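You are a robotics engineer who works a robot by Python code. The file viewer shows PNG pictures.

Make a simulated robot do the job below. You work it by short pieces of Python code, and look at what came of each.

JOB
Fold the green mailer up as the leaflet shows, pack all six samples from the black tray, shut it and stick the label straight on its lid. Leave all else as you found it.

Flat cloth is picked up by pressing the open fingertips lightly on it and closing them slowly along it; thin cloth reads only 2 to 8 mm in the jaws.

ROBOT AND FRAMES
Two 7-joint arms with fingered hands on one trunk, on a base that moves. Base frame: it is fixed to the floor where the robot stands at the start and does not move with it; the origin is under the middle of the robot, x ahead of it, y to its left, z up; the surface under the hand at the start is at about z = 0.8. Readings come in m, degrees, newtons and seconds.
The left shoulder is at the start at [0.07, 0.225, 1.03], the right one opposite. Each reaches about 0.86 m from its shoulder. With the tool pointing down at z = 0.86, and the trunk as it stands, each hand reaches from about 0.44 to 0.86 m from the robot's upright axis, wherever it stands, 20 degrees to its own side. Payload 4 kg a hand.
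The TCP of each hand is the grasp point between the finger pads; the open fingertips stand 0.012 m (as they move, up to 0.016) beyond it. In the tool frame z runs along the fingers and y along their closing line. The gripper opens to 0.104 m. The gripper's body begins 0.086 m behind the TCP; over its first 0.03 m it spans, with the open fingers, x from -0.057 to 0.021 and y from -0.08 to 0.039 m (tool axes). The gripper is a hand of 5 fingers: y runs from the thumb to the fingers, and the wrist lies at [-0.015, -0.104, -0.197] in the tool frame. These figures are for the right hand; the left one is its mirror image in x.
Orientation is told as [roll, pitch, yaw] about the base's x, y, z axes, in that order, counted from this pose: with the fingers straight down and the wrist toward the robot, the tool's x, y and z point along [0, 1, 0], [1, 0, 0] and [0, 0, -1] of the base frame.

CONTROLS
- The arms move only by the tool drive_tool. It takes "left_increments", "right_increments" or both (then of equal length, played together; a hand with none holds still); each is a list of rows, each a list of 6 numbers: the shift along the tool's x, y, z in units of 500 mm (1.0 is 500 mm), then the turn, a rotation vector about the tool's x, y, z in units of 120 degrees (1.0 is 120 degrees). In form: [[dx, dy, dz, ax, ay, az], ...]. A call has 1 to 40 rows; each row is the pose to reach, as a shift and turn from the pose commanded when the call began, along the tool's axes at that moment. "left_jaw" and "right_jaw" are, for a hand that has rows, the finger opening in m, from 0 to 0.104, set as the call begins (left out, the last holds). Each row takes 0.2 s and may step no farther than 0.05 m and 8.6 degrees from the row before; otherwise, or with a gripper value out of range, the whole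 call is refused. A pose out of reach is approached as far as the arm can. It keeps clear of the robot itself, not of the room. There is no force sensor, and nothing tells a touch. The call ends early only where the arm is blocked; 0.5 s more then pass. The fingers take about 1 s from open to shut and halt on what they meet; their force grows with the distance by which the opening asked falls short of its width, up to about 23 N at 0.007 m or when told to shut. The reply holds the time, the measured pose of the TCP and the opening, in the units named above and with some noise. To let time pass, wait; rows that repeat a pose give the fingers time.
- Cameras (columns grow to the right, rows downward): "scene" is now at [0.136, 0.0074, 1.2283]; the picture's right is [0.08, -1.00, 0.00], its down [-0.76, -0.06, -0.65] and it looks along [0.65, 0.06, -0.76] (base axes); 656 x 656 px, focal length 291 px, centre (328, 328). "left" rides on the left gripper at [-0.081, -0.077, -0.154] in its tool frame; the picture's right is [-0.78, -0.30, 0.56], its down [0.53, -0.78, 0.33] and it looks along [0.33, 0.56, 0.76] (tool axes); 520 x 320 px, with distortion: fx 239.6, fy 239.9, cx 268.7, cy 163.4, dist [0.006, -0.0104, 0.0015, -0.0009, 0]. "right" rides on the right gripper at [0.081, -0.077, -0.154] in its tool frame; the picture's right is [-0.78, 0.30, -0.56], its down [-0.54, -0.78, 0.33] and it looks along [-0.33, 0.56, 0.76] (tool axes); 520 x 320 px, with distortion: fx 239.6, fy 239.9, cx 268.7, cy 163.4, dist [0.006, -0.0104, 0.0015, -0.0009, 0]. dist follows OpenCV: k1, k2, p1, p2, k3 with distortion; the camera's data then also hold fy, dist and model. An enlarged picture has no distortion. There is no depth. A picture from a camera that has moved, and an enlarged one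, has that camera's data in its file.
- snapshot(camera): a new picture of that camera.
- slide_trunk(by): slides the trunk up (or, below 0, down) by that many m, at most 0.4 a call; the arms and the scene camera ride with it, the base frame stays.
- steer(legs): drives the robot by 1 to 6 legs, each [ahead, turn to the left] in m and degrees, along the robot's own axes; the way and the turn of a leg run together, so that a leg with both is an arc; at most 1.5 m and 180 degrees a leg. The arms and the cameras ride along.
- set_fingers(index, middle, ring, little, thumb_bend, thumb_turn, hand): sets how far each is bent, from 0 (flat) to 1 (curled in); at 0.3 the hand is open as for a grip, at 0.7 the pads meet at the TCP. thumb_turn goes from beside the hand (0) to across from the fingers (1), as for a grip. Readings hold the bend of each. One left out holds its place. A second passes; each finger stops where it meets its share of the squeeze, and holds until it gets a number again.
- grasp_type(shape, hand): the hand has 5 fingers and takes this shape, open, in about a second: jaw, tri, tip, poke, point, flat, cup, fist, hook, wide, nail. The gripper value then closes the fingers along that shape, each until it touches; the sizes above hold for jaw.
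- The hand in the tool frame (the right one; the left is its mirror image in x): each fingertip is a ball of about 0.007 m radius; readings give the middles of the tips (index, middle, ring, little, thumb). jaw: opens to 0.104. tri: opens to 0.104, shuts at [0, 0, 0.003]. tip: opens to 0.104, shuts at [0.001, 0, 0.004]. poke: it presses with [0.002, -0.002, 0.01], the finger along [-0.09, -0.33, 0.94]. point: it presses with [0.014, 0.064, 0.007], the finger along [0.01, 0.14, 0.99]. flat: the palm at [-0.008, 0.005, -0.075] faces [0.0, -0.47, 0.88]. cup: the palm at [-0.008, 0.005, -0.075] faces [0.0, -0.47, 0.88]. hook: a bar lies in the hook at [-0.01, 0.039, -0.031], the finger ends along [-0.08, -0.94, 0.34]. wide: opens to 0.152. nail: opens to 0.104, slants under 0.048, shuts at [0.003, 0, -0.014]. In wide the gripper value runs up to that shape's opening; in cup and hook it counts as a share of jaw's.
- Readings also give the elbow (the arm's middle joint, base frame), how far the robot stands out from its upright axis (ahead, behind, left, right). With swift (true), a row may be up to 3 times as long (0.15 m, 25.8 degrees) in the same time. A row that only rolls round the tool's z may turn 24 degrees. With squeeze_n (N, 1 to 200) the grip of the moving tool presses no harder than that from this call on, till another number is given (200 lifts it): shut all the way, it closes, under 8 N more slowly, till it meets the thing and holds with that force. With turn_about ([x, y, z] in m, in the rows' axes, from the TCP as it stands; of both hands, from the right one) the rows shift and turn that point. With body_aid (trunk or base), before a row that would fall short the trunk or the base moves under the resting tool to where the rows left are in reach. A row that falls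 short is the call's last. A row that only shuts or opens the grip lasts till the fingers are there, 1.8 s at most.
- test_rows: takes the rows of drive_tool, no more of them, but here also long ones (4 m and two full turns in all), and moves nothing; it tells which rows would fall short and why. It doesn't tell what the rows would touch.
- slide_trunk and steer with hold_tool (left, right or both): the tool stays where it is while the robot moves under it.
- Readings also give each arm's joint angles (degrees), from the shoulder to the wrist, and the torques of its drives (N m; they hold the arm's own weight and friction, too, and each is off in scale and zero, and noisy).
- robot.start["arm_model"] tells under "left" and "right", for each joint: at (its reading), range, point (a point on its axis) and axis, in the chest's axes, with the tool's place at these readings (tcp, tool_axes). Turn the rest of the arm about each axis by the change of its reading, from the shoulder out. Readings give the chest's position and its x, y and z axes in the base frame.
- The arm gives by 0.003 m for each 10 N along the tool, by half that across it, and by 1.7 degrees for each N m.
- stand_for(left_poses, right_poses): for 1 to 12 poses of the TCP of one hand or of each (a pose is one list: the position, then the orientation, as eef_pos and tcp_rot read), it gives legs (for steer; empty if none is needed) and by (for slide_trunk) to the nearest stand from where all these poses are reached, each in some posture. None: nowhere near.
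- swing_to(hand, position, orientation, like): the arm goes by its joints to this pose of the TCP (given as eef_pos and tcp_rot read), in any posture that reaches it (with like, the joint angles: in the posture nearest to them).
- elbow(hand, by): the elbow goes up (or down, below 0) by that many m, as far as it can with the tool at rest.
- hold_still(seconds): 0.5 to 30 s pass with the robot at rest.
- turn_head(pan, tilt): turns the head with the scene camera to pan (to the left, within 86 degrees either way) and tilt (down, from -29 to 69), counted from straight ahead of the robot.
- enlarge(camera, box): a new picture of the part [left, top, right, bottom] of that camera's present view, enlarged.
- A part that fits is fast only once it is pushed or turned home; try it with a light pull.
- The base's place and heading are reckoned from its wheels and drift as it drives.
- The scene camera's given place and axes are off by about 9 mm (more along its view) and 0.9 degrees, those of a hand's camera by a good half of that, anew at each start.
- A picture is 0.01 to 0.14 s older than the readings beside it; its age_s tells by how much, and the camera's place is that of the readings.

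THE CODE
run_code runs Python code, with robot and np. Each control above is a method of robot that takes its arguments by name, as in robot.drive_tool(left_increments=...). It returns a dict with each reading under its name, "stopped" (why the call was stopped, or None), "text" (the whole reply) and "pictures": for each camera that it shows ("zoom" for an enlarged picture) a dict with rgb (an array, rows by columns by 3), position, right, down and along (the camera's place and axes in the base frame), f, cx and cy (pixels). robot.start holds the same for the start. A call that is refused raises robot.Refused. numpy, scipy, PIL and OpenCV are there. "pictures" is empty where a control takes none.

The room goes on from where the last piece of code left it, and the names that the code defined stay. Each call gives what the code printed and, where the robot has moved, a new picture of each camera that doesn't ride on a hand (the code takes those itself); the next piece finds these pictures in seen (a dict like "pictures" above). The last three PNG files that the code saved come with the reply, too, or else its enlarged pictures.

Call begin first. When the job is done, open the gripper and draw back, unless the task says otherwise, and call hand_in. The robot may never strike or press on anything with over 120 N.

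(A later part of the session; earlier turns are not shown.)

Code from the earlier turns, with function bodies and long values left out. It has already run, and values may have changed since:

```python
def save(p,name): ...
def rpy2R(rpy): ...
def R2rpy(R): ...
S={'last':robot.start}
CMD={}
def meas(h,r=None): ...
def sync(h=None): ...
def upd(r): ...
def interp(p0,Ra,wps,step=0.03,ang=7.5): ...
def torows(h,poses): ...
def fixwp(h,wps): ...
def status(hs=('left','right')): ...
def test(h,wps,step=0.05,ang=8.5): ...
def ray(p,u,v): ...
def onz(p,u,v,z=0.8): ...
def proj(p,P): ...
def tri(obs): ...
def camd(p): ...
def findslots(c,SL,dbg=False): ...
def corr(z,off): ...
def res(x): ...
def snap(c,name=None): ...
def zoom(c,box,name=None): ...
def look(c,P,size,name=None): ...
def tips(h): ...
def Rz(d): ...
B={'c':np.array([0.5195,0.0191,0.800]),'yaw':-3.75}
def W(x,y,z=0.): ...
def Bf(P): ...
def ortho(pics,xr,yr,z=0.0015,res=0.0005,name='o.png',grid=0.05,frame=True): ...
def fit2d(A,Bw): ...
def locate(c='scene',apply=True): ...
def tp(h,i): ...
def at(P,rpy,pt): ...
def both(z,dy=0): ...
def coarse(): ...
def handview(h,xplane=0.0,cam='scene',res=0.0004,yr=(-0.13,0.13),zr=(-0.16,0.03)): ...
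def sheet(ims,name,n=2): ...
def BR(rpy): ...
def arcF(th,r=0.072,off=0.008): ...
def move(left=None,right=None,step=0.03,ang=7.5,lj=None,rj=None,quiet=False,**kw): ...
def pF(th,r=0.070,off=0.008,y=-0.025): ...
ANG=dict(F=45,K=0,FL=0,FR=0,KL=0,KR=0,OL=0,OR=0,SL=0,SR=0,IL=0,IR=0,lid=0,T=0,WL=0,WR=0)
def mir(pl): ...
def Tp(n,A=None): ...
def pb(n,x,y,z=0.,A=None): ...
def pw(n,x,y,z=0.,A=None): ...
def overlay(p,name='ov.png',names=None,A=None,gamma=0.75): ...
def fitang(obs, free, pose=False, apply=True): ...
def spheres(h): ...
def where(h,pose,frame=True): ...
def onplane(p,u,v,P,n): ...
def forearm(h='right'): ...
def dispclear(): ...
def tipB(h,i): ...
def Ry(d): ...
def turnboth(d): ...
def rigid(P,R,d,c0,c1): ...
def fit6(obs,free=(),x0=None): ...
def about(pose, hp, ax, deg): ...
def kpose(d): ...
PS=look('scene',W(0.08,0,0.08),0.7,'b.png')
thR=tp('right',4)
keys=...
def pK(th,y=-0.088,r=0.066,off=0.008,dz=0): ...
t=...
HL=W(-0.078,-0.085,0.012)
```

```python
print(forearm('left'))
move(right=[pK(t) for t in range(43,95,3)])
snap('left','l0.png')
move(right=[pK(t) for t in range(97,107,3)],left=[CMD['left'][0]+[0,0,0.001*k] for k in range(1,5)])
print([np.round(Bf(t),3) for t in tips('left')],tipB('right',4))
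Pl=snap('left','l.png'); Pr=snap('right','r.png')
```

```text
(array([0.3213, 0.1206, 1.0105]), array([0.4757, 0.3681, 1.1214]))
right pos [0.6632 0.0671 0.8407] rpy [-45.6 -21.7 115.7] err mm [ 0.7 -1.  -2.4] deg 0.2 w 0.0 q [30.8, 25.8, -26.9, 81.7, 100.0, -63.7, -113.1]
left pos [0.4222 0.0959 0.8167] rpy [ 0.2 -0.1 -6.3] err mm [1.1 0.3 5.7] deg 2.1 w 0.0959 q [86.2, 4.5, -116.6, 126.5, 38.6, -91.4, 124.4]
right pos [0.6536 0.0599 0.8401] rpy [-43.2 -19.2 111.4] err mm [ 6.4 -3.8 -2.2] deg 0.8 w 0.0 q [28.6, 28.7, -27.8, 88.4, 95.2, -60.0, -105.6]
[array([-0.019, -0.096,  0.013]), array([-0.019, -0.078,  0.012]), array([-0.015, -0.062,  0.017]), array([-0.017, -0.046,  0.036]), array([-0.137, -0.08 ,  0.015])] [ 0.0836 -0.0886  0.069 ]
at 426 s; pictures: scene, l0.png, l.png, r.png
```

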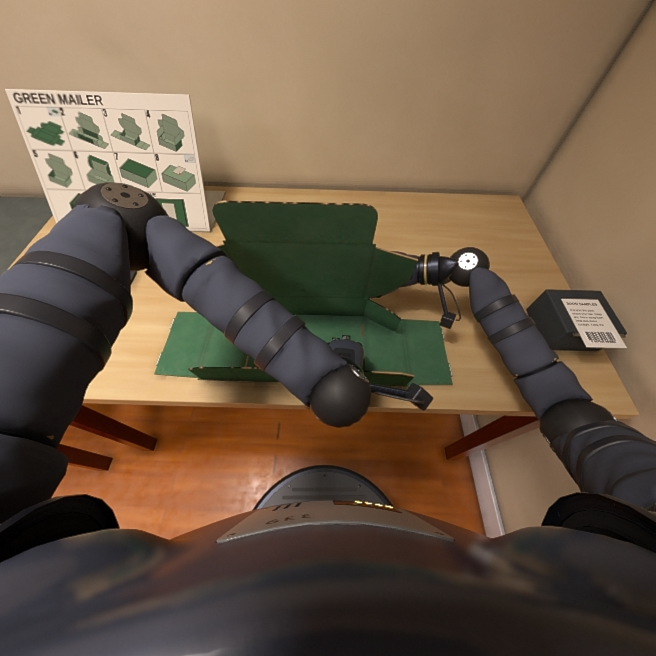

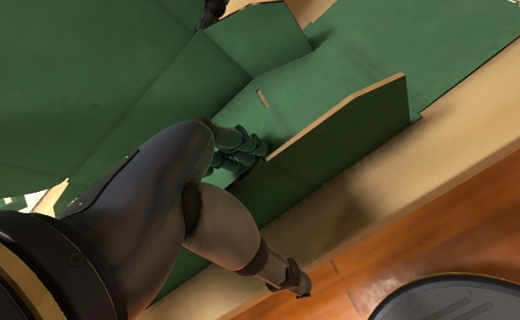

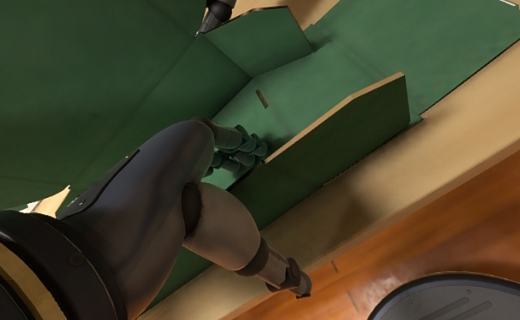

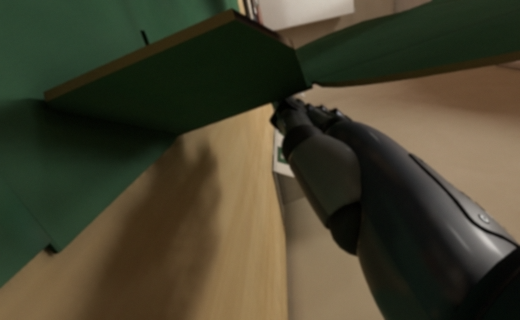

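```python
def rep():
    print('L err',np.round((meas('left')[0]-CMD['left'][0])*1000,1),'tipsz',np.round(tips('left')[:3,2]-0.8,4),'pitch',S['last']['left_tcp_rot'][1],'| R err',np.round((meas('right')[0]-CMD['right'][0])*1000,1),'thumb',np.round(tipB('right',4),4),np.round(tp('right',4)-thR,4))
for k in range(4):
    move(left=[CMD['left'][0]+[0,0,0.002]]*2,quiet=True); rep()
Pl=snap('left','l.png'); Pr=snap('right','r.png')
```

```text
L err [-0.1 -1.1  2.9] tipsz [0.0122 0.0113 0.0158] pitch 0.4 | R err [ 3.5 -3.4 -0.4] thumb [ 0.0809 -0.0883  0.0751] [-0.0102  0.0021 -0.0014]
L err [0.3 0.  0.4] tipsz [0.0109 0.0103 0.0144] pitch 1.2 | R err [ 1.4 -2.8 -2.7] thumb [ 0.0768 -0.0895  0.0694] [-0.0068  0.0006 -0.0007]
L err [ 0.1  0.3 -1.1] tipsz [0.0108 0.0102 0.0143] pitch 1.8 | R err [ 0.9 -2.8 -2.6] thumb [ 0.0763 -0.0884  0.0704] [-0.0076  0.002  -0.0008]
L err [ 0.9 -0.1 -1.2] tipsz [0.0124 0.0116 0.0159] pitch 2.1 | R err [ 1.4 -3.9 -2.8] thumb [ 0.0765 -0.091   0.0675] [-0.0055  0.      0.0002]
at 432 s; pictures: scene, l.png, r.png
```

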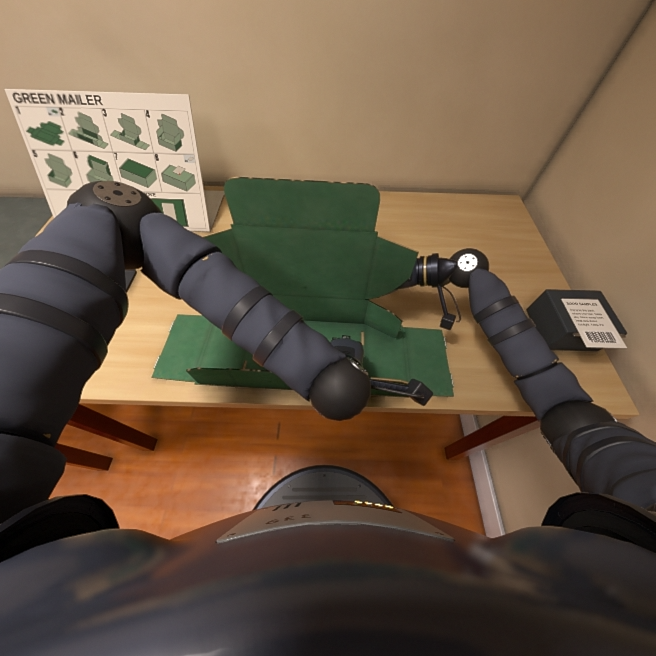

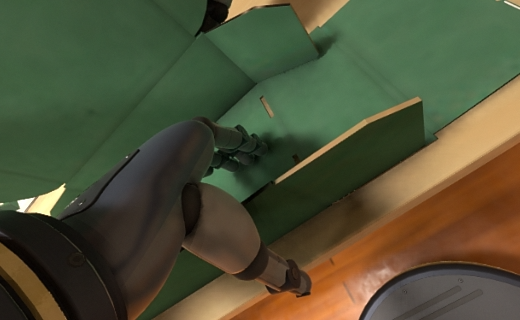

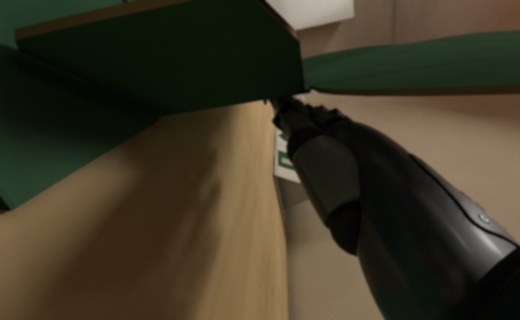

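```python
move(right=[pK(t) for t in range(100,39,-4)],quiet=True)
move(left=[CMD['left'][0]+[0,0,0.11],([0.47,0.2,0.97],[0,0,-25]),([0.47,0.36,0.98],[0,0,-50])],quiet=True)
B['c']=np.array([0.488,0.178,0.8]); B['yaw']=-4; locate()
PS=look('scene',W(0.08,0,0.08),0.7,'b.png'); ANG.update(K=48,lid=-2,KR=35); overlay(PS);
```

```text
slots [0, 2] centre [0.4834 0.179 ] yaw -3.24 err 0.1 mm
at 442 s; pictures: scene, b.png, ov.png
```

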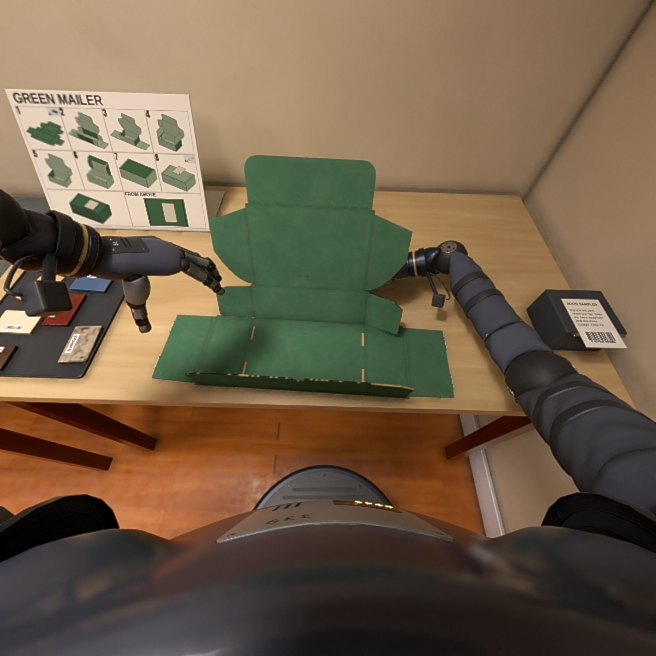

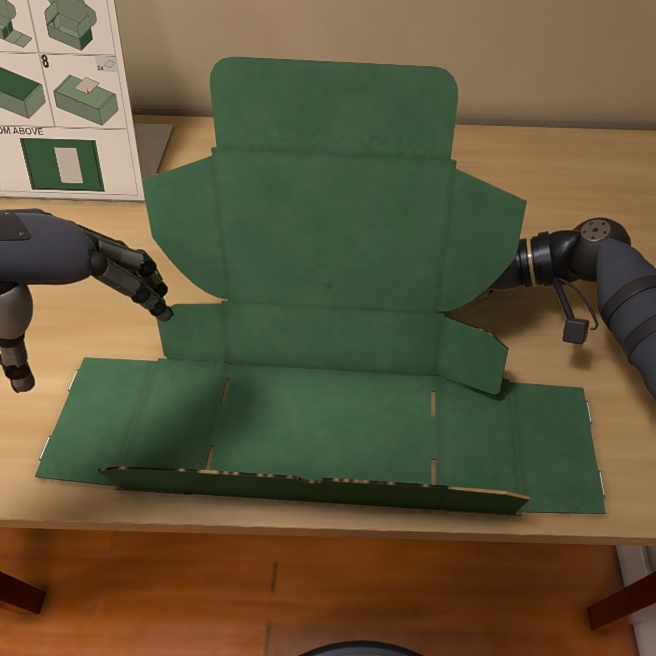

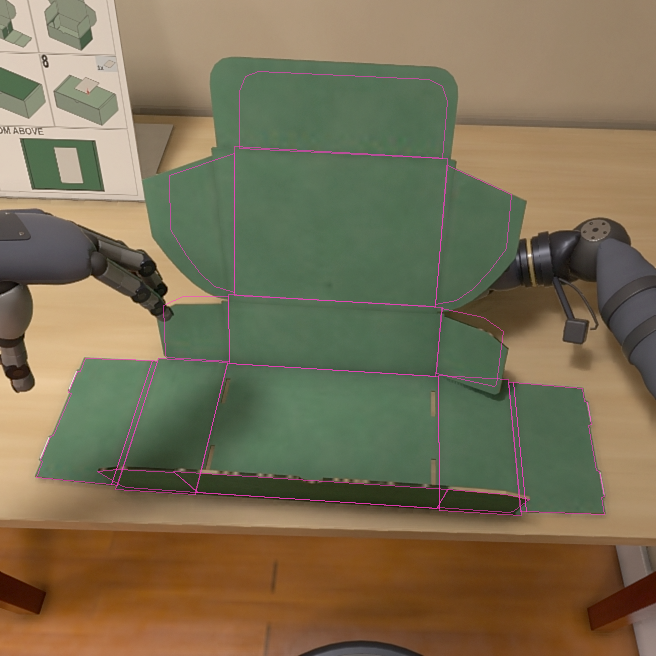

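```python
fitang([(PS,'K',(0.163,-0.1155),(441,313)),(PS,'K',(0.163,0.1155),(228,301)),(PS,'lid',(0.3225,-0.1155),(456,161)),(PS,'lid',(0.3225,0.1155),(212,148)),(PS,'KR',(0.146,-0.2),(508,348)),(PS,'KR',(0.087,-0.2),(501,393)),(PS,'F',(-0.146,0.2),(99,469)),(PS,'F',(-0.146,-0.2),(529,498))],['K','lid','KR','F'])
def pK2(th,y=-0.10,r=0.102,off=0.008):
    t=np.radians(th); P=W(0.081+r*np.cos(t)+off*np.sin(t),y,0.001+r*np.sin(t)-off*np.cos(t))
    roll=np.interp(th,[40,90,130],[10,38,38]); pitch=np.interp(th,[40,85,130],[-30,-33,-22]); yaw=np.interp(th,[40,90,130],[90,97,95])
    return at(P,Rz(B['yaw'])@Ry(-roll)@rpy2R([0,pitch,yaw]),thR)
p,R=pK2(90); print({k:np.round(Bf(p+R@np.array(c)),3) for k,(c,r) in keys.items()},where('right',(p,R)))
HE=W(0.02,-0.16,0.012); RE=BR([0,0,-6]); print(where('left',(HE,RE)))
print(test('left',[([0.48,0.2,0.96],[0,0,-25]),(W(-0.02,-0.16,0.11),RE),W(-0.005,-0.16,0.06),HE]))
print(test('right',[pK2(t) for t in range(50,95,5)]))
```

```text
{'K': np.float64(66.7), 'lid': np.float64(-0.6), 'KR': np.float64(26.9), 'F': np.float64(83.5)} res mm [-4.2  1.   0.8  0.8 -0.  -0.1 -0.2 -0.1  1.  -0.5 -2.  -0.3 -1.   0.4  0.5 -0.8] 
{'IP': array([ 0.095, -0.126,  0.103]), 'MCP': array([ 0.104, -0.156,  0.106]), 'knuckle': array([ 0.111, -0.136,  0.137]), 'index': array([ 0.111, -0.051,  0.117]), 'thumb': array([ 0.089, -0.1  ,  0.103])} {'wrist': array([ 0.128, -0.307,  0.187]), 'flange': array([ 0.139, -0.241,  0.16 ]), 'cam': array([ 0.062, -0.274,  0.108]), 'palm': array([ 0.136, -0.19 ,  0.154]), 'palm2': array([ 0.131, -0.144,  0.152])}
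{'wrist': array([-0.082, -0.134,  0.209]), 'flange': array([-0.04 , -0.139,  0.15 ]), 'cam': array([-0.065, -0.233,  0.166]), 'palm': array([ 0.002, -0.143,  0.12 ]), 'palm2': array([ 0.041, -0.147,  0.097])}
every row is in reach
left fingertips at the last pose, as now bent (base frame): [[0.55, 0.003, 0.807], [0.555, 0.019, 0.806], [0.557, 0.035, 0.81], [0.557, 0.051, 0.829], [0.435, 0.027, 0.81]]
every row is in reach
right fingertips at the last pose, as now bent (base frame): [[0.59, 0.12, 0.916], [0.604, 0.133, 0.932], [0.622, 0.125, 0.946], [0.64, 0.102, 0.959], [0.568, 0.073, 0.903]]
at 445 s; pictures: scene
```

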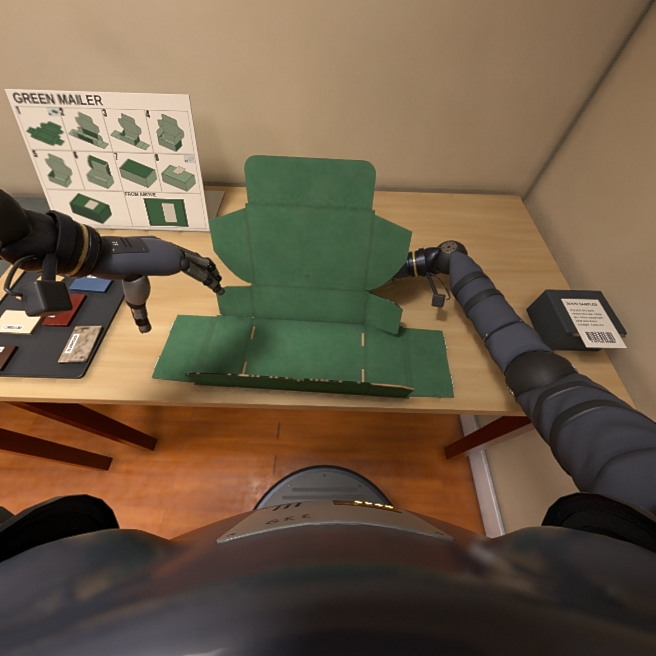

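```python
HE=W(0.017,-0.158,0.012)
move(right=[pK2(52),pK2(58)],step=0.015,quiet=True)
move(left=[([0.48,0.2,0.96],[0,0,-25]),(W(-0.02,-0.158,0.11),RE),W(-0.0,-0.158,0.05),HE+[-0.004,0,0.008]],lj=0.05,step=0.02,quiet=True)
move(left=[HE+[0,0,-0.006]],step=0.004); print([np.round(Bf(t),3) for t in tips('left')])
move(right=[pK2(t) for t in range(61,95,3)]); print(tipB('right',4))
snap('left','l0.png')
for i in range(2):
    r=upd(robot.set_fingers(index=0.0,hand='left')); print(r['left_bend'],tipB('left',0))
Pl=snap('left','l.png'); Pr=snap('right','r.png')
```

```text
left pos [0.4903 0.0197 0.814 ] rpy [-0.3  0.1 -9.4] err mm [-1.2 -0.6  8. ] deg 0.4 w 0.0503 q [83.7, -1.0, -110.1, 106.2, 41.2, -82.0, 108.5]
[array([ 0.046, -0.168,  0.009]), array([ 0.048, -0.151,  0.011]), array([ 0.052, -0.135,  0.014]), array([ 0.055, -0.119,  0.026]), array([-0.017, -0.154,  0.011])]
right pos [0.6346 0.0492 0.8758] rpy [-40.6 -19.9 111.7] err mm [-1.6 -1.1  0.1] deg 0.1 w 0.0 q [30.4, 33.0, -28.1, 94.2, 97.2, -62.1, -97.9]
[ 0.0812 -0.101   0.105 ]
[0.19, 0.51, 0.51, 0.51, 0.48, 1.0] [ 0.0888 -0.177   0.0192]
[0.04, 0.51, 0.51, 0.51, 0.47, 1.0] [ 0.1064 -0.1807  0.0344]
at 461 s; pictures: scene, l0.png, l.png, r.png
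```

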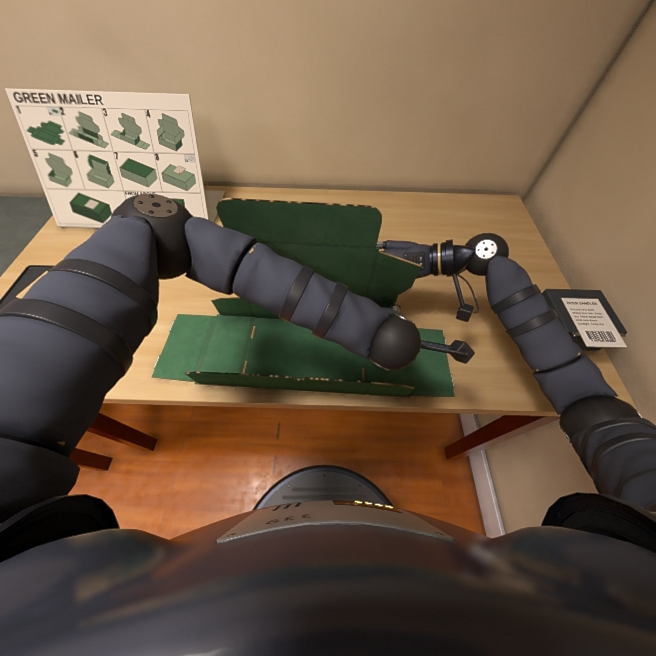

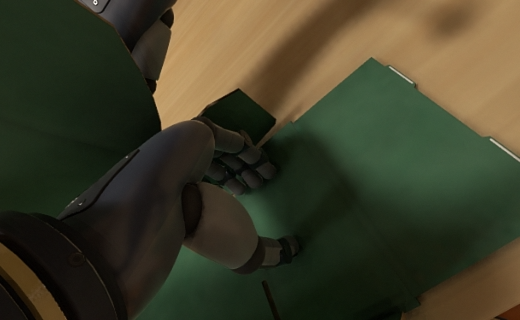

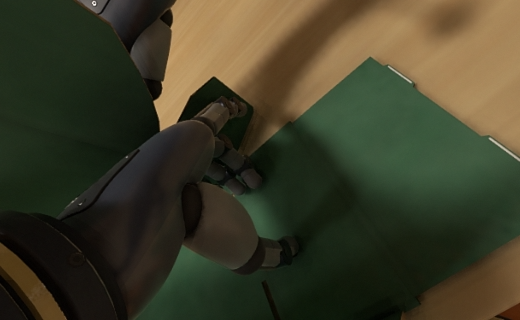

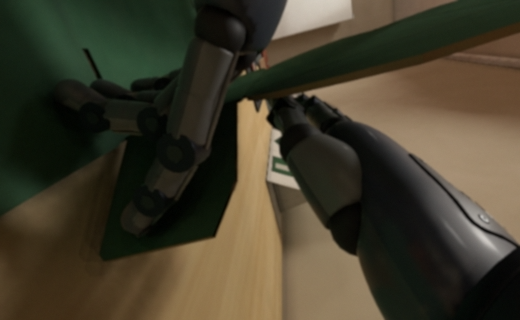

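```python
fitang([(Pr,'KR',(0.146,-0.2),(215,237)),(Pr,'KR',(0.087,-0.2),(104,258)),(Pr,'KR',(0.158,-0.175),(238,184)),(Pl,'KR',(0.146,-0.2),(215,77))],['K','KR'],apply=False)
for i in range(2):
    r=upd(robot.set_fingers(index=0.45,hand='left')); print(r['left_bend'],tipB('left',0))
Pl=snap('left','l.png'); Pr=snap('right','r.png')
```

```text
{'K': np.float64(92.7), 'KR': np.float64(-34.7)} res mm [-0.3  0.4 -2.2  0.8 -0.1 -1.4 -3.3 -3.9] 
[0.1, 0.51, 0.51, 0.51, 0.47, 1.0] [ 0.1005 -0.1798  0.0279]
[0.16, 0.51, 0.51, 0.51, 0.47, 1.0] [ 0.0922 -0.1764  0.0208]
at 463 s; pictures: scene, l.png, r.png
```

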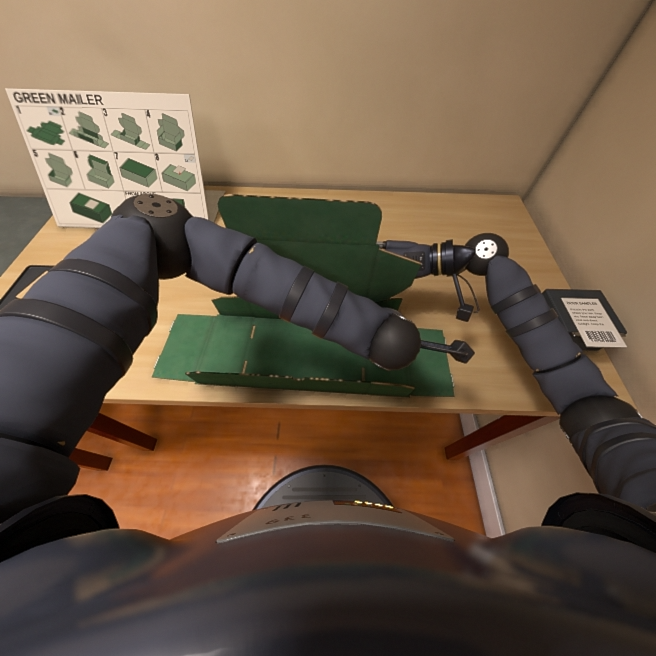

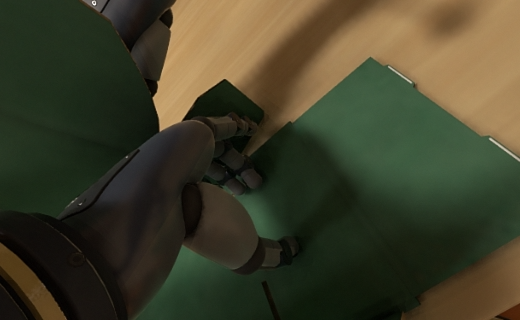

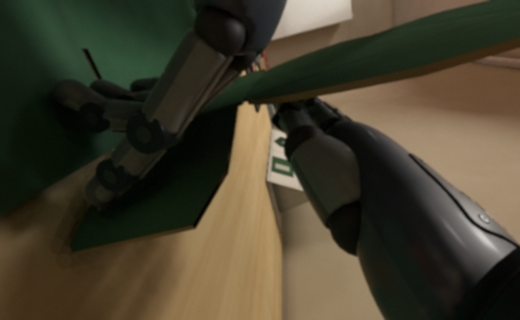

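```python
for i in range(4):
    r=upd(robot.set_fingers(index=0.45,hand='left')); print(r['left_bend'],tipB('left',0))
Pl=snap('left','l.png'); Pr=snap('right','r.png')
```

```text
[0.44, 0.51, 0.51, 0.51, 0.51, 1.0] [ 0.0559 -0.17    0.0097]
[0.45, 0.51, 0.51, 0.51, 0.52, 1.0] [ 0.0559 -0.17    0.0097]
[0.45, 0.51, 0.51, 0.51, 0.52, 1.0] [ 0.0559 -0.17    0.0097]
[0.45, 0.51, 0.51, 0.51, 0.52, 1.0] [ 0.0559 -0.17    0.0097]
at 467 s; pictures: scene, l.png, r.png
```

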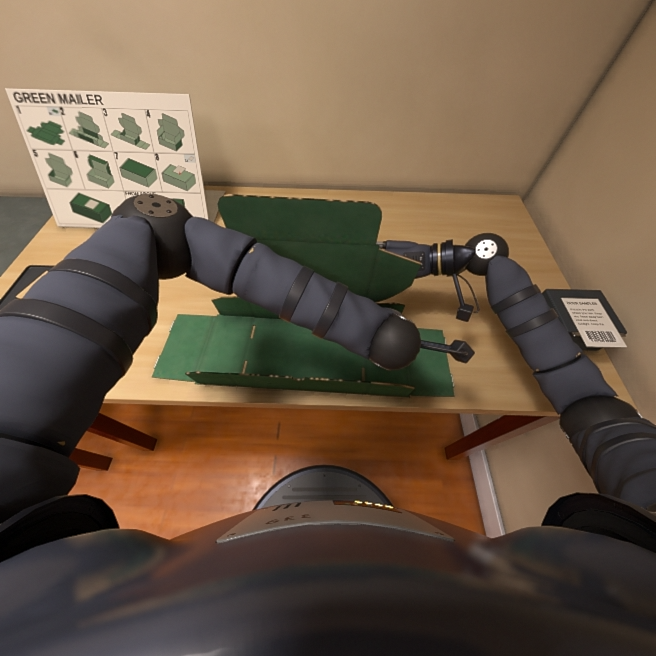

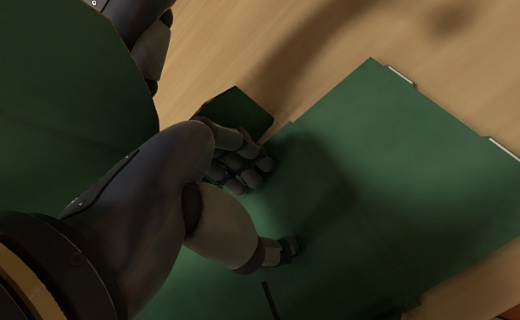

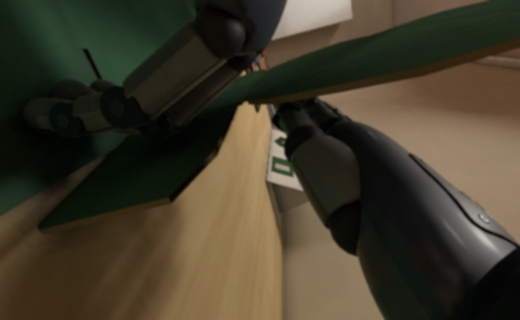

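```python
fitang([(Pr,'KR',(0.146,-0.2),(170,201)),(Pr,'KR',(0.087,-0.2),(40,229)),(Pr,'KR',(0.158,-0.175),(218,152)),(Pl,'KR',(0.146,-0.2),(235,86))],['K','KR'])
move(right=[pK2(t) for t in range(90,55,-4)],quiet=True)
move(left=[CMD['left'][0]+[-0.005,0,0.02],W(-0.02,-0.158,0.11),([0.47,0.2,0.97],[0,0,-25]),([0.47,0.36,0.98],[0,0,-50])],quiet=True)
locate()
PS=look('scene',W(0.08,0,0.08),0.7); ANG.update(K=67); overlay(PS);
```

```text
{'K': np.float64(93.3), 'KR': np.float64(-11.0)} res mm [ 1.  -1.3 -1.9  0.2  0.1 -1.3 -1.7 -3.9] 
slots [0, 2] centre [0.4833 0.179 ] yaw -3.21 err 0.1 mm
at 473 s; pictures: scene, ov.png
```

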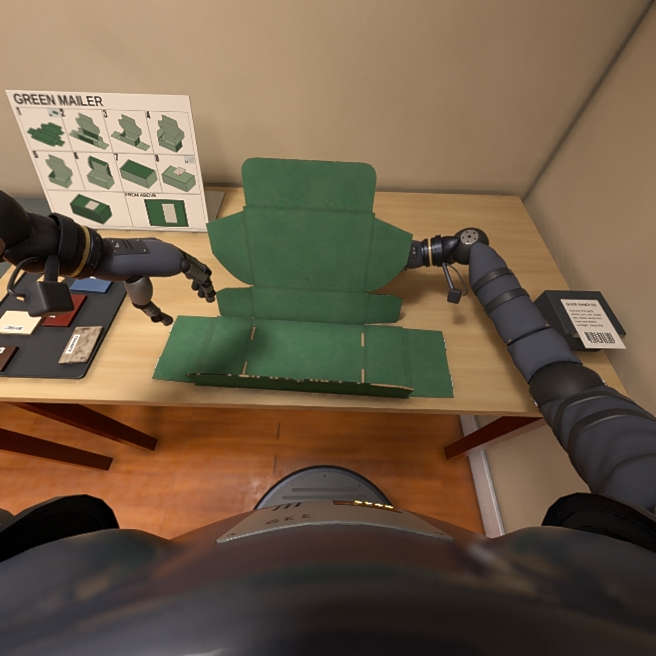

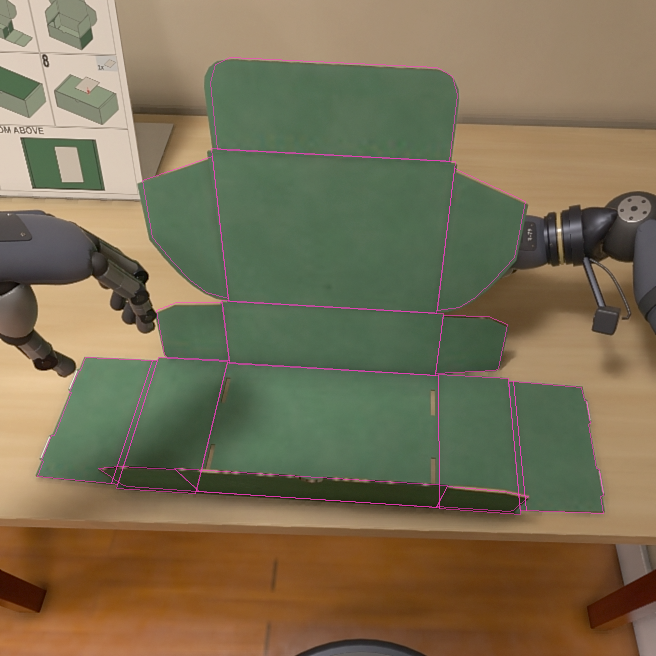

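```python
HL=W(-0.076,-0.08,0.012)
print(test('left',[([0.47,0.2,0.97],[0,0,-25]),(HL+[0,0,0.11],BR([0,3,-5])),HL]))
upd(robot.grasp_type(shape='jaw',hand='left'))
move(left=[([0.47,0.2,0.97],[0,0,-25]),(HL+[0,0,0.11],BR([0,3,-5]))],right=[pK(55,r=0.085),pK(58)],lj=0.104,step=0.02,quiet=True)
move(left=[HL+[0,0,0.02]],step=0.015,quiet=True); move(left=[HL+[0,0,-0.005]],step=0.005); print([np.round(Bf(t),3) for t in tips('left')])
move(right=[pK(t) for t in range(61,110,3)]); rep()
snap('left','l0.png')
move(right=[pK(t) for t in range(112,125,3)]); rep()
Pl=snap('left','l.png'); Pr=snap('right','r.png')
```

```text
every row is in reach
left fingertips at the last pose, as now bent (base frame): [[0.441, 0.092, 0.805], [0.437, 0.11, 0.804], [0.439, 0.126, 0.809], [0.444, 0.141, 0.821], [0.373, 0.104, 0.809]]
left pos [0.4041 0.1025 0.8141] rpy [ 0.   0.8 -8.2] err mm [ 1.1 -0.9  7.1] deg 2.2 w 0.0971 q [84.4, 5.8, -115.9, 129.8, 37.2, -93.1, 123.3]
[array([-0.017, -0.091,  0.01 ]), array([-0.015, -0.075,  0.011]), array([-0.013, -0.058,  0.013]), array([-0.014, -0.043,  0.032]), array([-0.134, -0.076,  0.014])]
right pos [0.6217 0.0584 0.8414] rpy [-42.5 -18.9 109.7] err mm [-0.3 -1.2 -0.2] deg 0.2 w 0.0 q [24.5, 32.7, -28.3, 97.6, 93.0, -56.3, -99.2]
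L err [-1.2 -0.4  7.8] tipsz [0.0108 0.01   0.0139] pitch 0.5 | R err [-0.3 -1.2 -0.2] thumb [ 0.0691 -0.0893  0.0674] [-0.0025 -0.0005  0.0002]
right pos [0.6043 0.054  0.8366] rpy [-39.8 -16.  105.3] err mm [ 0.8 -0.7  0.4] deg 0.8 w 0.0 q [22.5, 35.4, -29.6, 103.9, 85.7, -53.6, -89.6]
L err [-1.1 -0.2  7.6] tipsz [0.0106 0.0098 0.0137] pitch 0.5 | R err [ 0.8 -0.7  0.4] thumb [ 0.0572 -0.0862  0.0655] [-0.0067  0.0013  0.0005]
at 487 s; pictures: scene, l0.png, l.png, r.png
```

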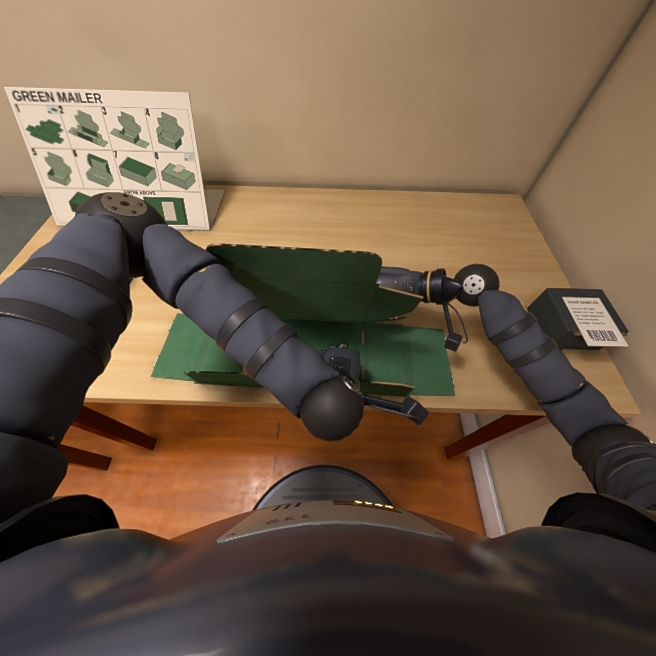

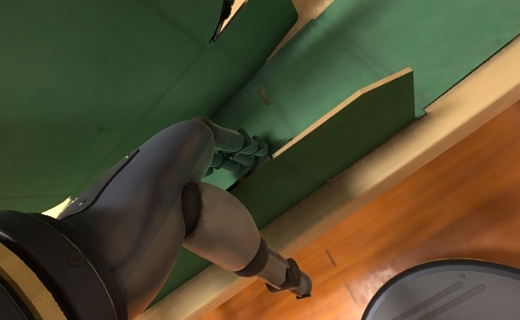

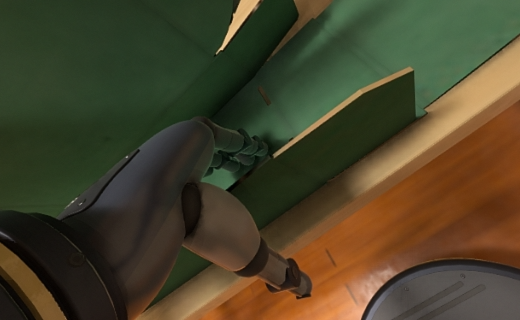

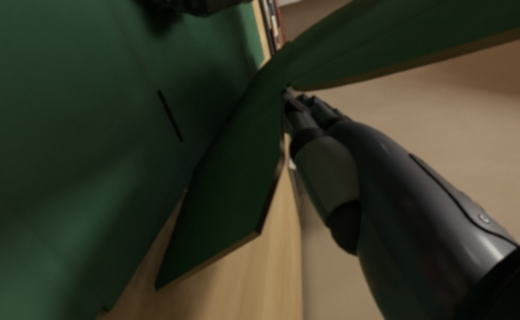

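```python
print(forearm('left'))
move(right=[pK(t) for t in range(120,67,-4)],quiet=True)
PS=look('scene',W(0.08,0,0.15),0.7,'a.png'); Pl=snap('left','l.png'); Pr=snap('right','r.png')
```

```text
(array([0.3027, 0.1319, 1.0125]), array([0.4734, 0.3729, 1.1064]))
at 491 s; pictures: scene, a.png, l.png, r.png
```

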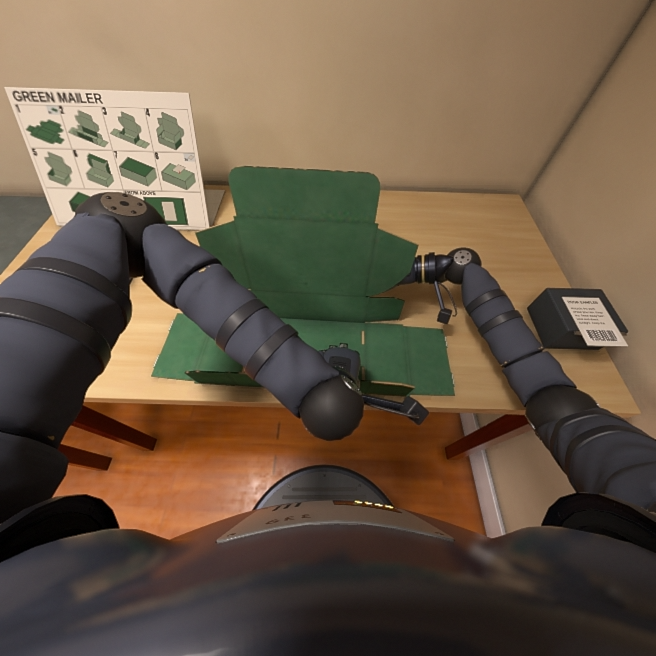

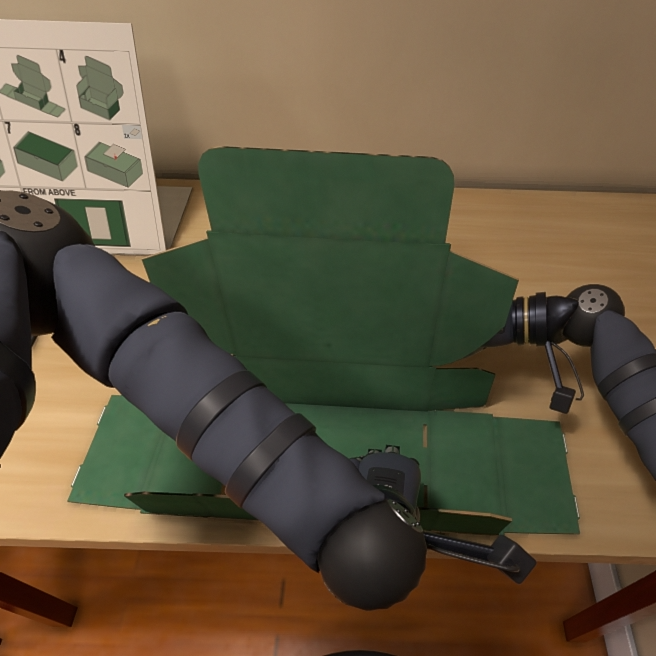

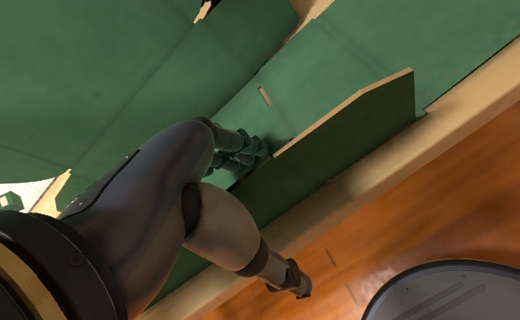

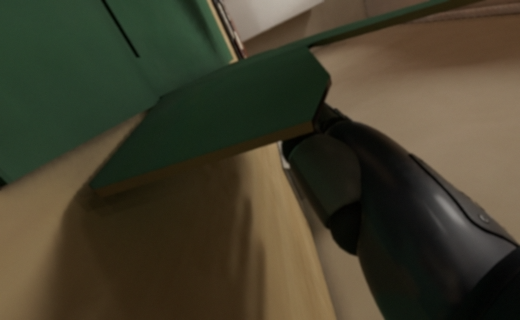

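```python
ANG.update(K=84,lid=-3)
fitang([(PS,'K',(0.163,-0.1155),(431,366)),(PS,'lid',(0.3225,-0.1155),(450,244)),(PS,'lid',(0.3225,0.1155),(207,231)),(PS,'KR',(0.146,-0.2),(494,374)),(PS,'WR',(0.289,-0.188),(518,281)),(PS,'WL',(0.289,0.188),(143,259)),(PS,'IR',(0.076,-0.295),(560,422)),(PS,'IR',(-0.076,-0.295),(578,533)),(PS,'IL',(-0.076,0.295),(68,501)),(Pr,'KR',(0.146,-0.2),(311,126)),(Pr,'KR',(0.087,-0.2),(91,190))],['K','lid','KR'],pose=True)
r=upd(robot.elbow(hand='left',by=0.12)); print(r['stopped'],forearm('left')); status(['left'])
```

```text
{'K': np.float64(83.1), 'lid': np.float64(0.6), 'KR': np.float64(-9.5)} res mm [-2.  -0.1  0.5  0.6 -0.4  0.3  1.3 -1.8  0.6 -1.1 -0.4 -0.6 -1.7  0.2  0.9  1.4  1.2  0.1  2.2 -1.2 -0.1 -0.3] (array([0.4846, 0.1791, 0.8   ]), np.float64(-3.27))
None (array([0.3033, 0.1318, 1.0127]), array([0.4643, 0.2986, 1.2206]))
left pos [0.4022 0.1031 0.8146] rpy [ 0.1  0.6 -8. ] err mm [-0.8 -0.3  7.6] deg 2.4 w 0.0984 q [105.8, -8.2, -129.1, 129.9, 46.6, -75.7, 143.4]
at 493 s; pictures: scene
```

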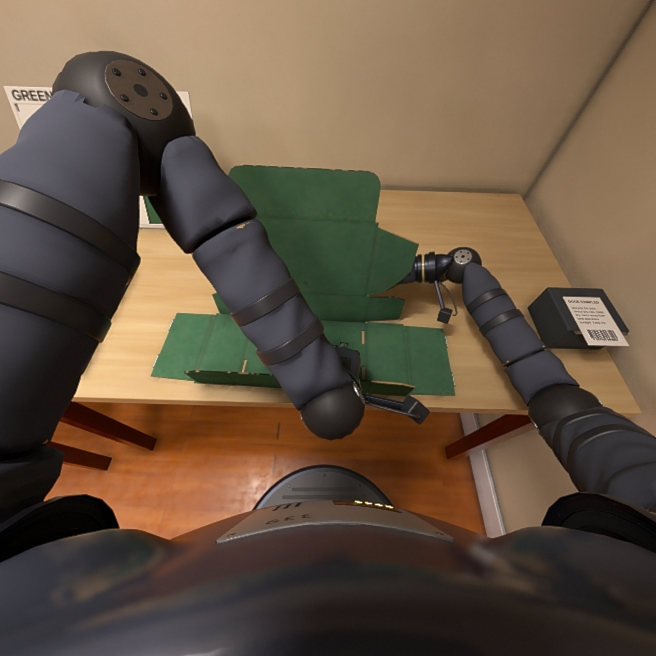

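```python
move(right=[pK(t) for t in range(73,128,3)]); rep()
move(right=[pK(t) for t in range(123,67,-4)],quiet=True)
move(left=[CMD['left'][0]+[0,0,0.11]],step=0.02,quiet=True)
r=upd(robot.elbow(hand='left',by=-0.12))
move(left=[([0.45,0.2,0.97],[0,0,-25]),([0.44,0.40,0.98],[0,0,-45])],quiet=True)
locate()
PS=look('scene',W(0.08,0,0.15),0.7); ANG['K']=88; overlay(PS); Pl=snap('left','l.png')
```

```text
right pos [0.6019 0.0522 0.8336] rpy [-39.7 -15.1 104.9] err mm [ 0.9 -1.6 -1. ] deg 0.3 w 0.0 q [22.7, 36.3, -30.7, 104.7, 84.4, -52.8, -88.3]
L err [-0.7 -0.4  7.8] tipsz [0.0108 0.0106 0.014 ] pitch 0.5 | R err [ 0.9 -1.6 -1. ] thumb [ 0.0524 -0.0873  0.0607] [-0.0048  0.0015  0.0005]
STOPPED: None | ['left hand out of reach, approached as far as the arm can: row 5 (row 5: joint 4 at its end (1 is at the shoulder); short by 0.02 m and 2.0 degrees)']
left pos [0.4506 0.2084 0.9689] rpy [  0.    0.4 -26.3] err mm [  10.6 -191.6  -11.1] deg 18.7 w 0.0985 q [95.0, 44.5, -89.5, 143.7, 60.0, -79.3, 76.1]
Traceback (most recent call last):
  File "code78", line 6, in <module>
    move(left=[([0.45,0.2,0.97],[0,0,-25]),([0.44,0.40,0.98],[0,0,-45])],quiet=True)
    ~~~~^^^^^^^^^^^^^^^^^^^^^^^^^^^^^^^^^^^^^^^^^^^^^^^^^^^^^^^^^^^^^^^^^^^^^^^^^^^^
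  File "code24", line 20, in move
    raise RuntimeError('move stopped')
RuntimeError: move stopped
at 504 s; pictures: scene
```

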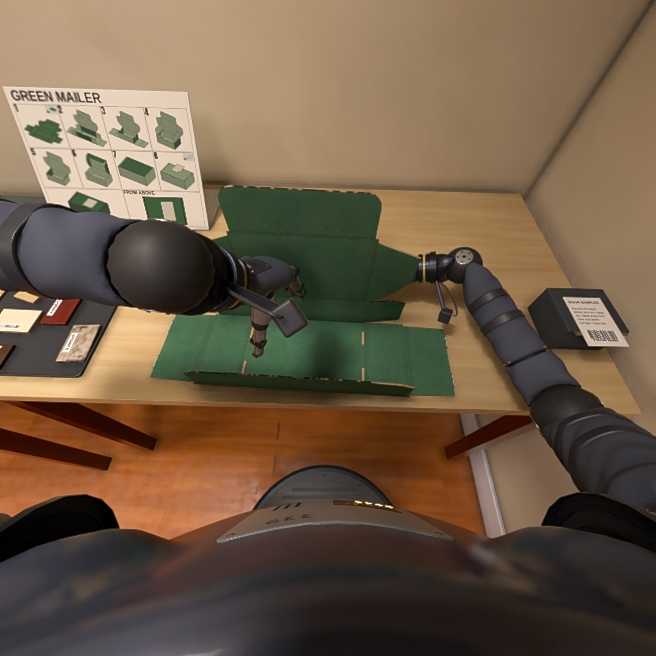

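```python
p=CMD['right'][0].copy()
move(right=[p+[0.015,-0.02,0.015],p+[0.01,-0.17,0.05],([0.56,-0.16,0.98],[0,-15,50])],step=0.02,quiet=True); dispclear()
r=upd(robot.slide_trunk(by=0.07)); r=upd(robot.steer(legs=[[-0.11,0]])); sync(); print(r['robot x, y, heading'],r['chest position'])
move(left=[([0.42,0.45,1.0],[0,0,-40])],quiet=True)
upd(robot.turn_head(pan=3,tilt=55)); robot.hold_still(seconds=0.5)
locate()
PS=look('scene',W(0.03,0,0.13),0.65); ANG['K']=88; overlay(PS); Pl=snap('left','l.png')
```

```text
forearm clear 0.21809932300554896 cam clear 0.24714641302117238 wrist [ 0.4749 -0.2864  1.1442] elbow [ 0.1991 -0.4155  1.0845]
[-0.0368, 0.1339, 0.3] [-0.0329, 0.1309, 1.216]
slots [0, 2] centre [0.4842 0.1801] yaw -3.14 err 0.1 mm
at 516 s; pictures: scene, ov.png, l.png
```

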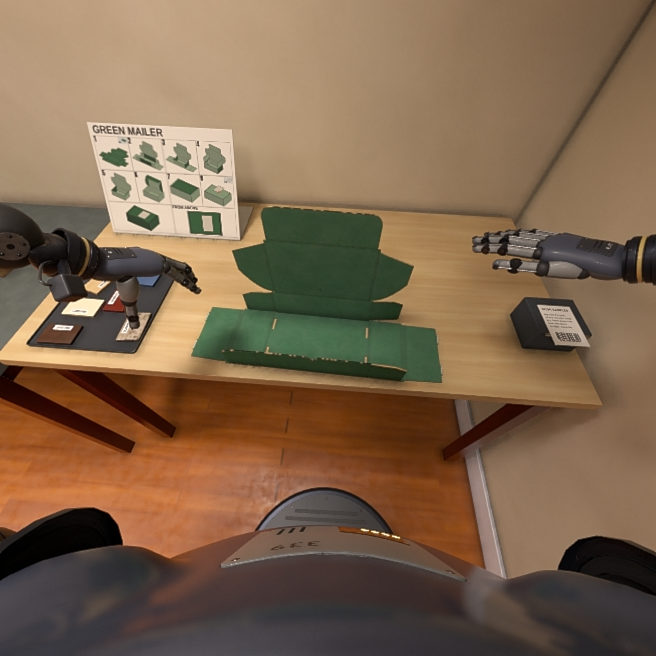

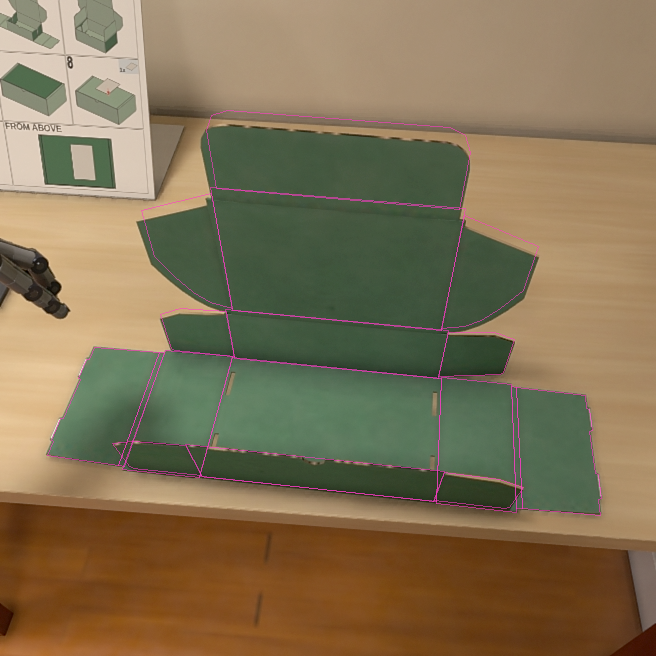

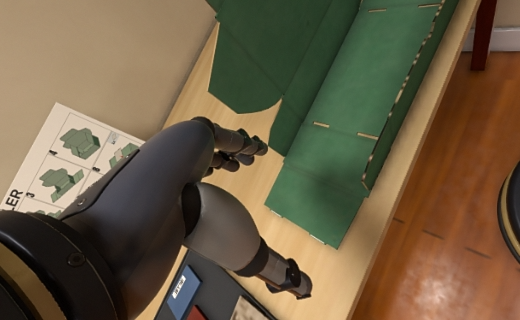

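```python
fitang([(PS,'K',(0.163,-0.1155),(442,333)),(PS,'lid',(0.3225,-0.1155),(465,220)),(PS,'lid',(0.3225,0.1155),(206,198)),(PS,'KR',(0.146,-0.2),(514,342)),(PS,'KL',(0.146,0.2),(160,320)),(PS,'WR',(0.289,-0.188),(539,258)),(PS,'WL',(0.289,0.188),(137,222)),(PS,'F',(-0.146,0.2),(113,444)),(PS,'F',(-0.146,-0.2),(524,489)),(Pl,'WL',(0.289,0.188),(209,91)),(Pl,'WL',(0.232,0.188),(238,113)),(Pl,'KL',(0.146,0.2),(268,145))],['K','lid','KR','KL','F'])
a=look('scene',W(0.0,0.15,0.04),0.25); b=look('scene',W(0.0,-0.15,0.04),0.25)
sheet([overlay(a,None),overlay(b,None)],'a.png')
```

```text
{'K': np.float64(91.7), 'lid': np.float64(1.3), 'KR': np.float64(-9.5), 'KL': np.float64(2.7), 'F': np.float64(82.7)} res mm [-0.7  1.   0.4  1.6 -0.2  1.4  1.  -0.2 -1.  -0.6  0.2 -0.5 -0.5 -0.8 -1.1  0.5 -0.7 -0.8 -2.4 -0.4 -1.3  1.  -0.   1.1]
at 516 s; pictures: a.png
```

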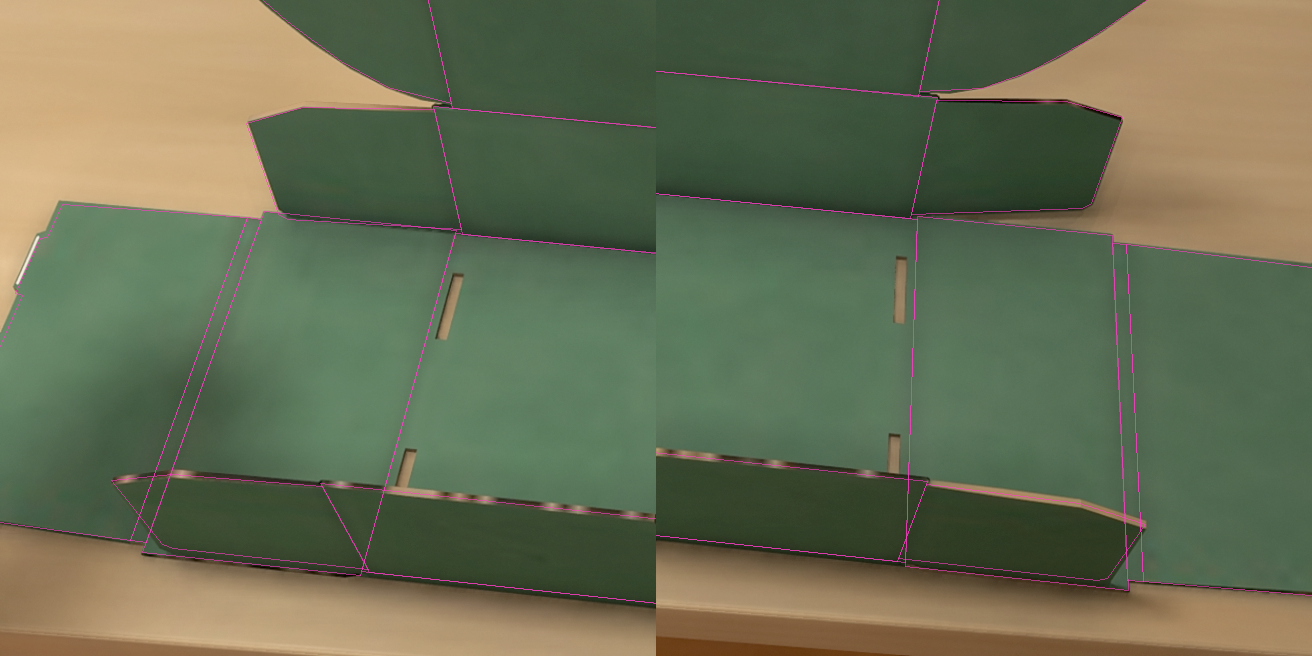

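```python
upd(robot.grasp_type(shape='point',hand='right')); upd(robot.hold_still(seconds=1.5)); sync(); iR=tp('right',0); print(S['last']['right_fingertips'])
def hold(h,x,y,yaw,w=0.08,z=0.005,pre=0.12):
    R=BR([0,0,yaw]); kw={'lj':w} if h=='left' else {'rj':w}
    move(**{h:[(W(x,y,pre),R)]},**kw,quiet=True)
    move(**{h:[W(x,y,0.02)]},step=0.02,quiet=True); move(**{h:[W(x,y,z)]},step=0.005,quiet=True)
    print('hold',h,np.round((meas(h)[0]-CMD[h][0])*1000,1),[np.round(Bf(t),3) for t in tips(h)[[0,2,4]]])
move(left=[(W(-0.01,0.2,0.16),BR([0,0,-80]))],quiet=True)
hold('left',0.002,0.06,-84)
RF=BR([0,-35,8])
def pF(th,y=-0.035,r=0.066,off=0.008):
    x,z=arcF(th,r,off); return at(W(x,y,z),RF,iR)
print(test('right',[at(W(-0.1,-0.12,0.17),BR([0,-25,25]),iR),at(W(-0.125,-0.035,0.1),RF,iR),pF(70),pF(128)]))
move(right=[at(W(-0.1,-0.12,0.17),BR([0,-25,25]),iR),at(W(-0.125,-0.035,0.1),RF,iR),pF(70)],quiet=True)
move(right=[pF(t) for t in range(74,131,4)]); t=tipB('right',0); print(t,90+np.degrees(np.arctan2(t[0]+0.081,t[2]-0.001)+np.arcsin(0.008/np.hypot(t[0]+0.081,t[2]))))
P1=look('scene',W(-0.05,0,0.03),0.5,'b.png')
move(right=[pF(t) for t in range(124,70,-6)]+[at(W(-0.125,-0.035,0.1),RF,iR),at(W(-0.12,-0.25,0.15),BR([0,-10,25]),iR)],quiet=True)
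PS=look('scene',W(-0.05,0,0.03),0.5,'c.png')
```

```text
[[0.0137, 0.0626, 0.0004], [-0.0091, -0.006, -0.0569], [-0.025, -0.0106, -0.0624], [-0.0375, -0.0089, -0.0666], [0.0175, 0.0313, -0.0267]]
hold left [ 0.2 -2.9  8.3] [array([0.002, 0.009, 0.008]), array([0.035, 0.012, 0.012]), array([-0.002,  0.106,  0.01 ])]
right hand would fall short: row 3, 4, 5, 6, 7, 8, 9, 10, 11 (row 3: joint 4 at its end (1 is at the shoulder); short by 0.012 m and 1.0 degrees; another posture of the arm reaches the last pose; with body_aid the robot looks for a place from which the rows are in reach)
right fingertips at the last pose, as now bent (base frame): [[0.436, 0.147, 0.857], [0.349, 0.116, 0.864], [0.345, 0.1, 0.868], [0.344, 0.088, 0.871], [0.395, 0.148, 0.862]]
STOPPED: None | ['right hand out of reach, approached as far as the arm can: row 6 (row 6: joint 4 at its end (1 is at the shoulder); short by 0.027 m and 3.0 degrees)']
right pos [ 0.3847 -0.0541  0.9873] rpy [ -0.7 -20.7  34.6] err mm [  63.5 -187.3  162.6] deg 32.6 w 0.0 q [3.8, 74.1, -19.0, 143.6, 39.6, -42.4, 34.1]
Traceback (most recent call last):
  File "code81", line 14, in <module>
    move(right=[at(W(-0.1,-0.12,0.17),BR([0,-25,25]),iR),at(W(-0.125,-0.035,0.1),RF,iR),pF(70)],quiet=True)
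    ~~~~^^^^^^^^^^^^^^^^^^^^^^^^^^^^^^^^^^^^^^^^^^^^^^^^^^^^^^^^^^^^^^^^^^^^^^^^^^^^^^^^^^^^^^^^^^^^^^^^^^^
  File "code24", line 20, in move
    raise RuntimeError('move stopped')
RuntimeError: move stopped
at 527 s; pictures: scene
```

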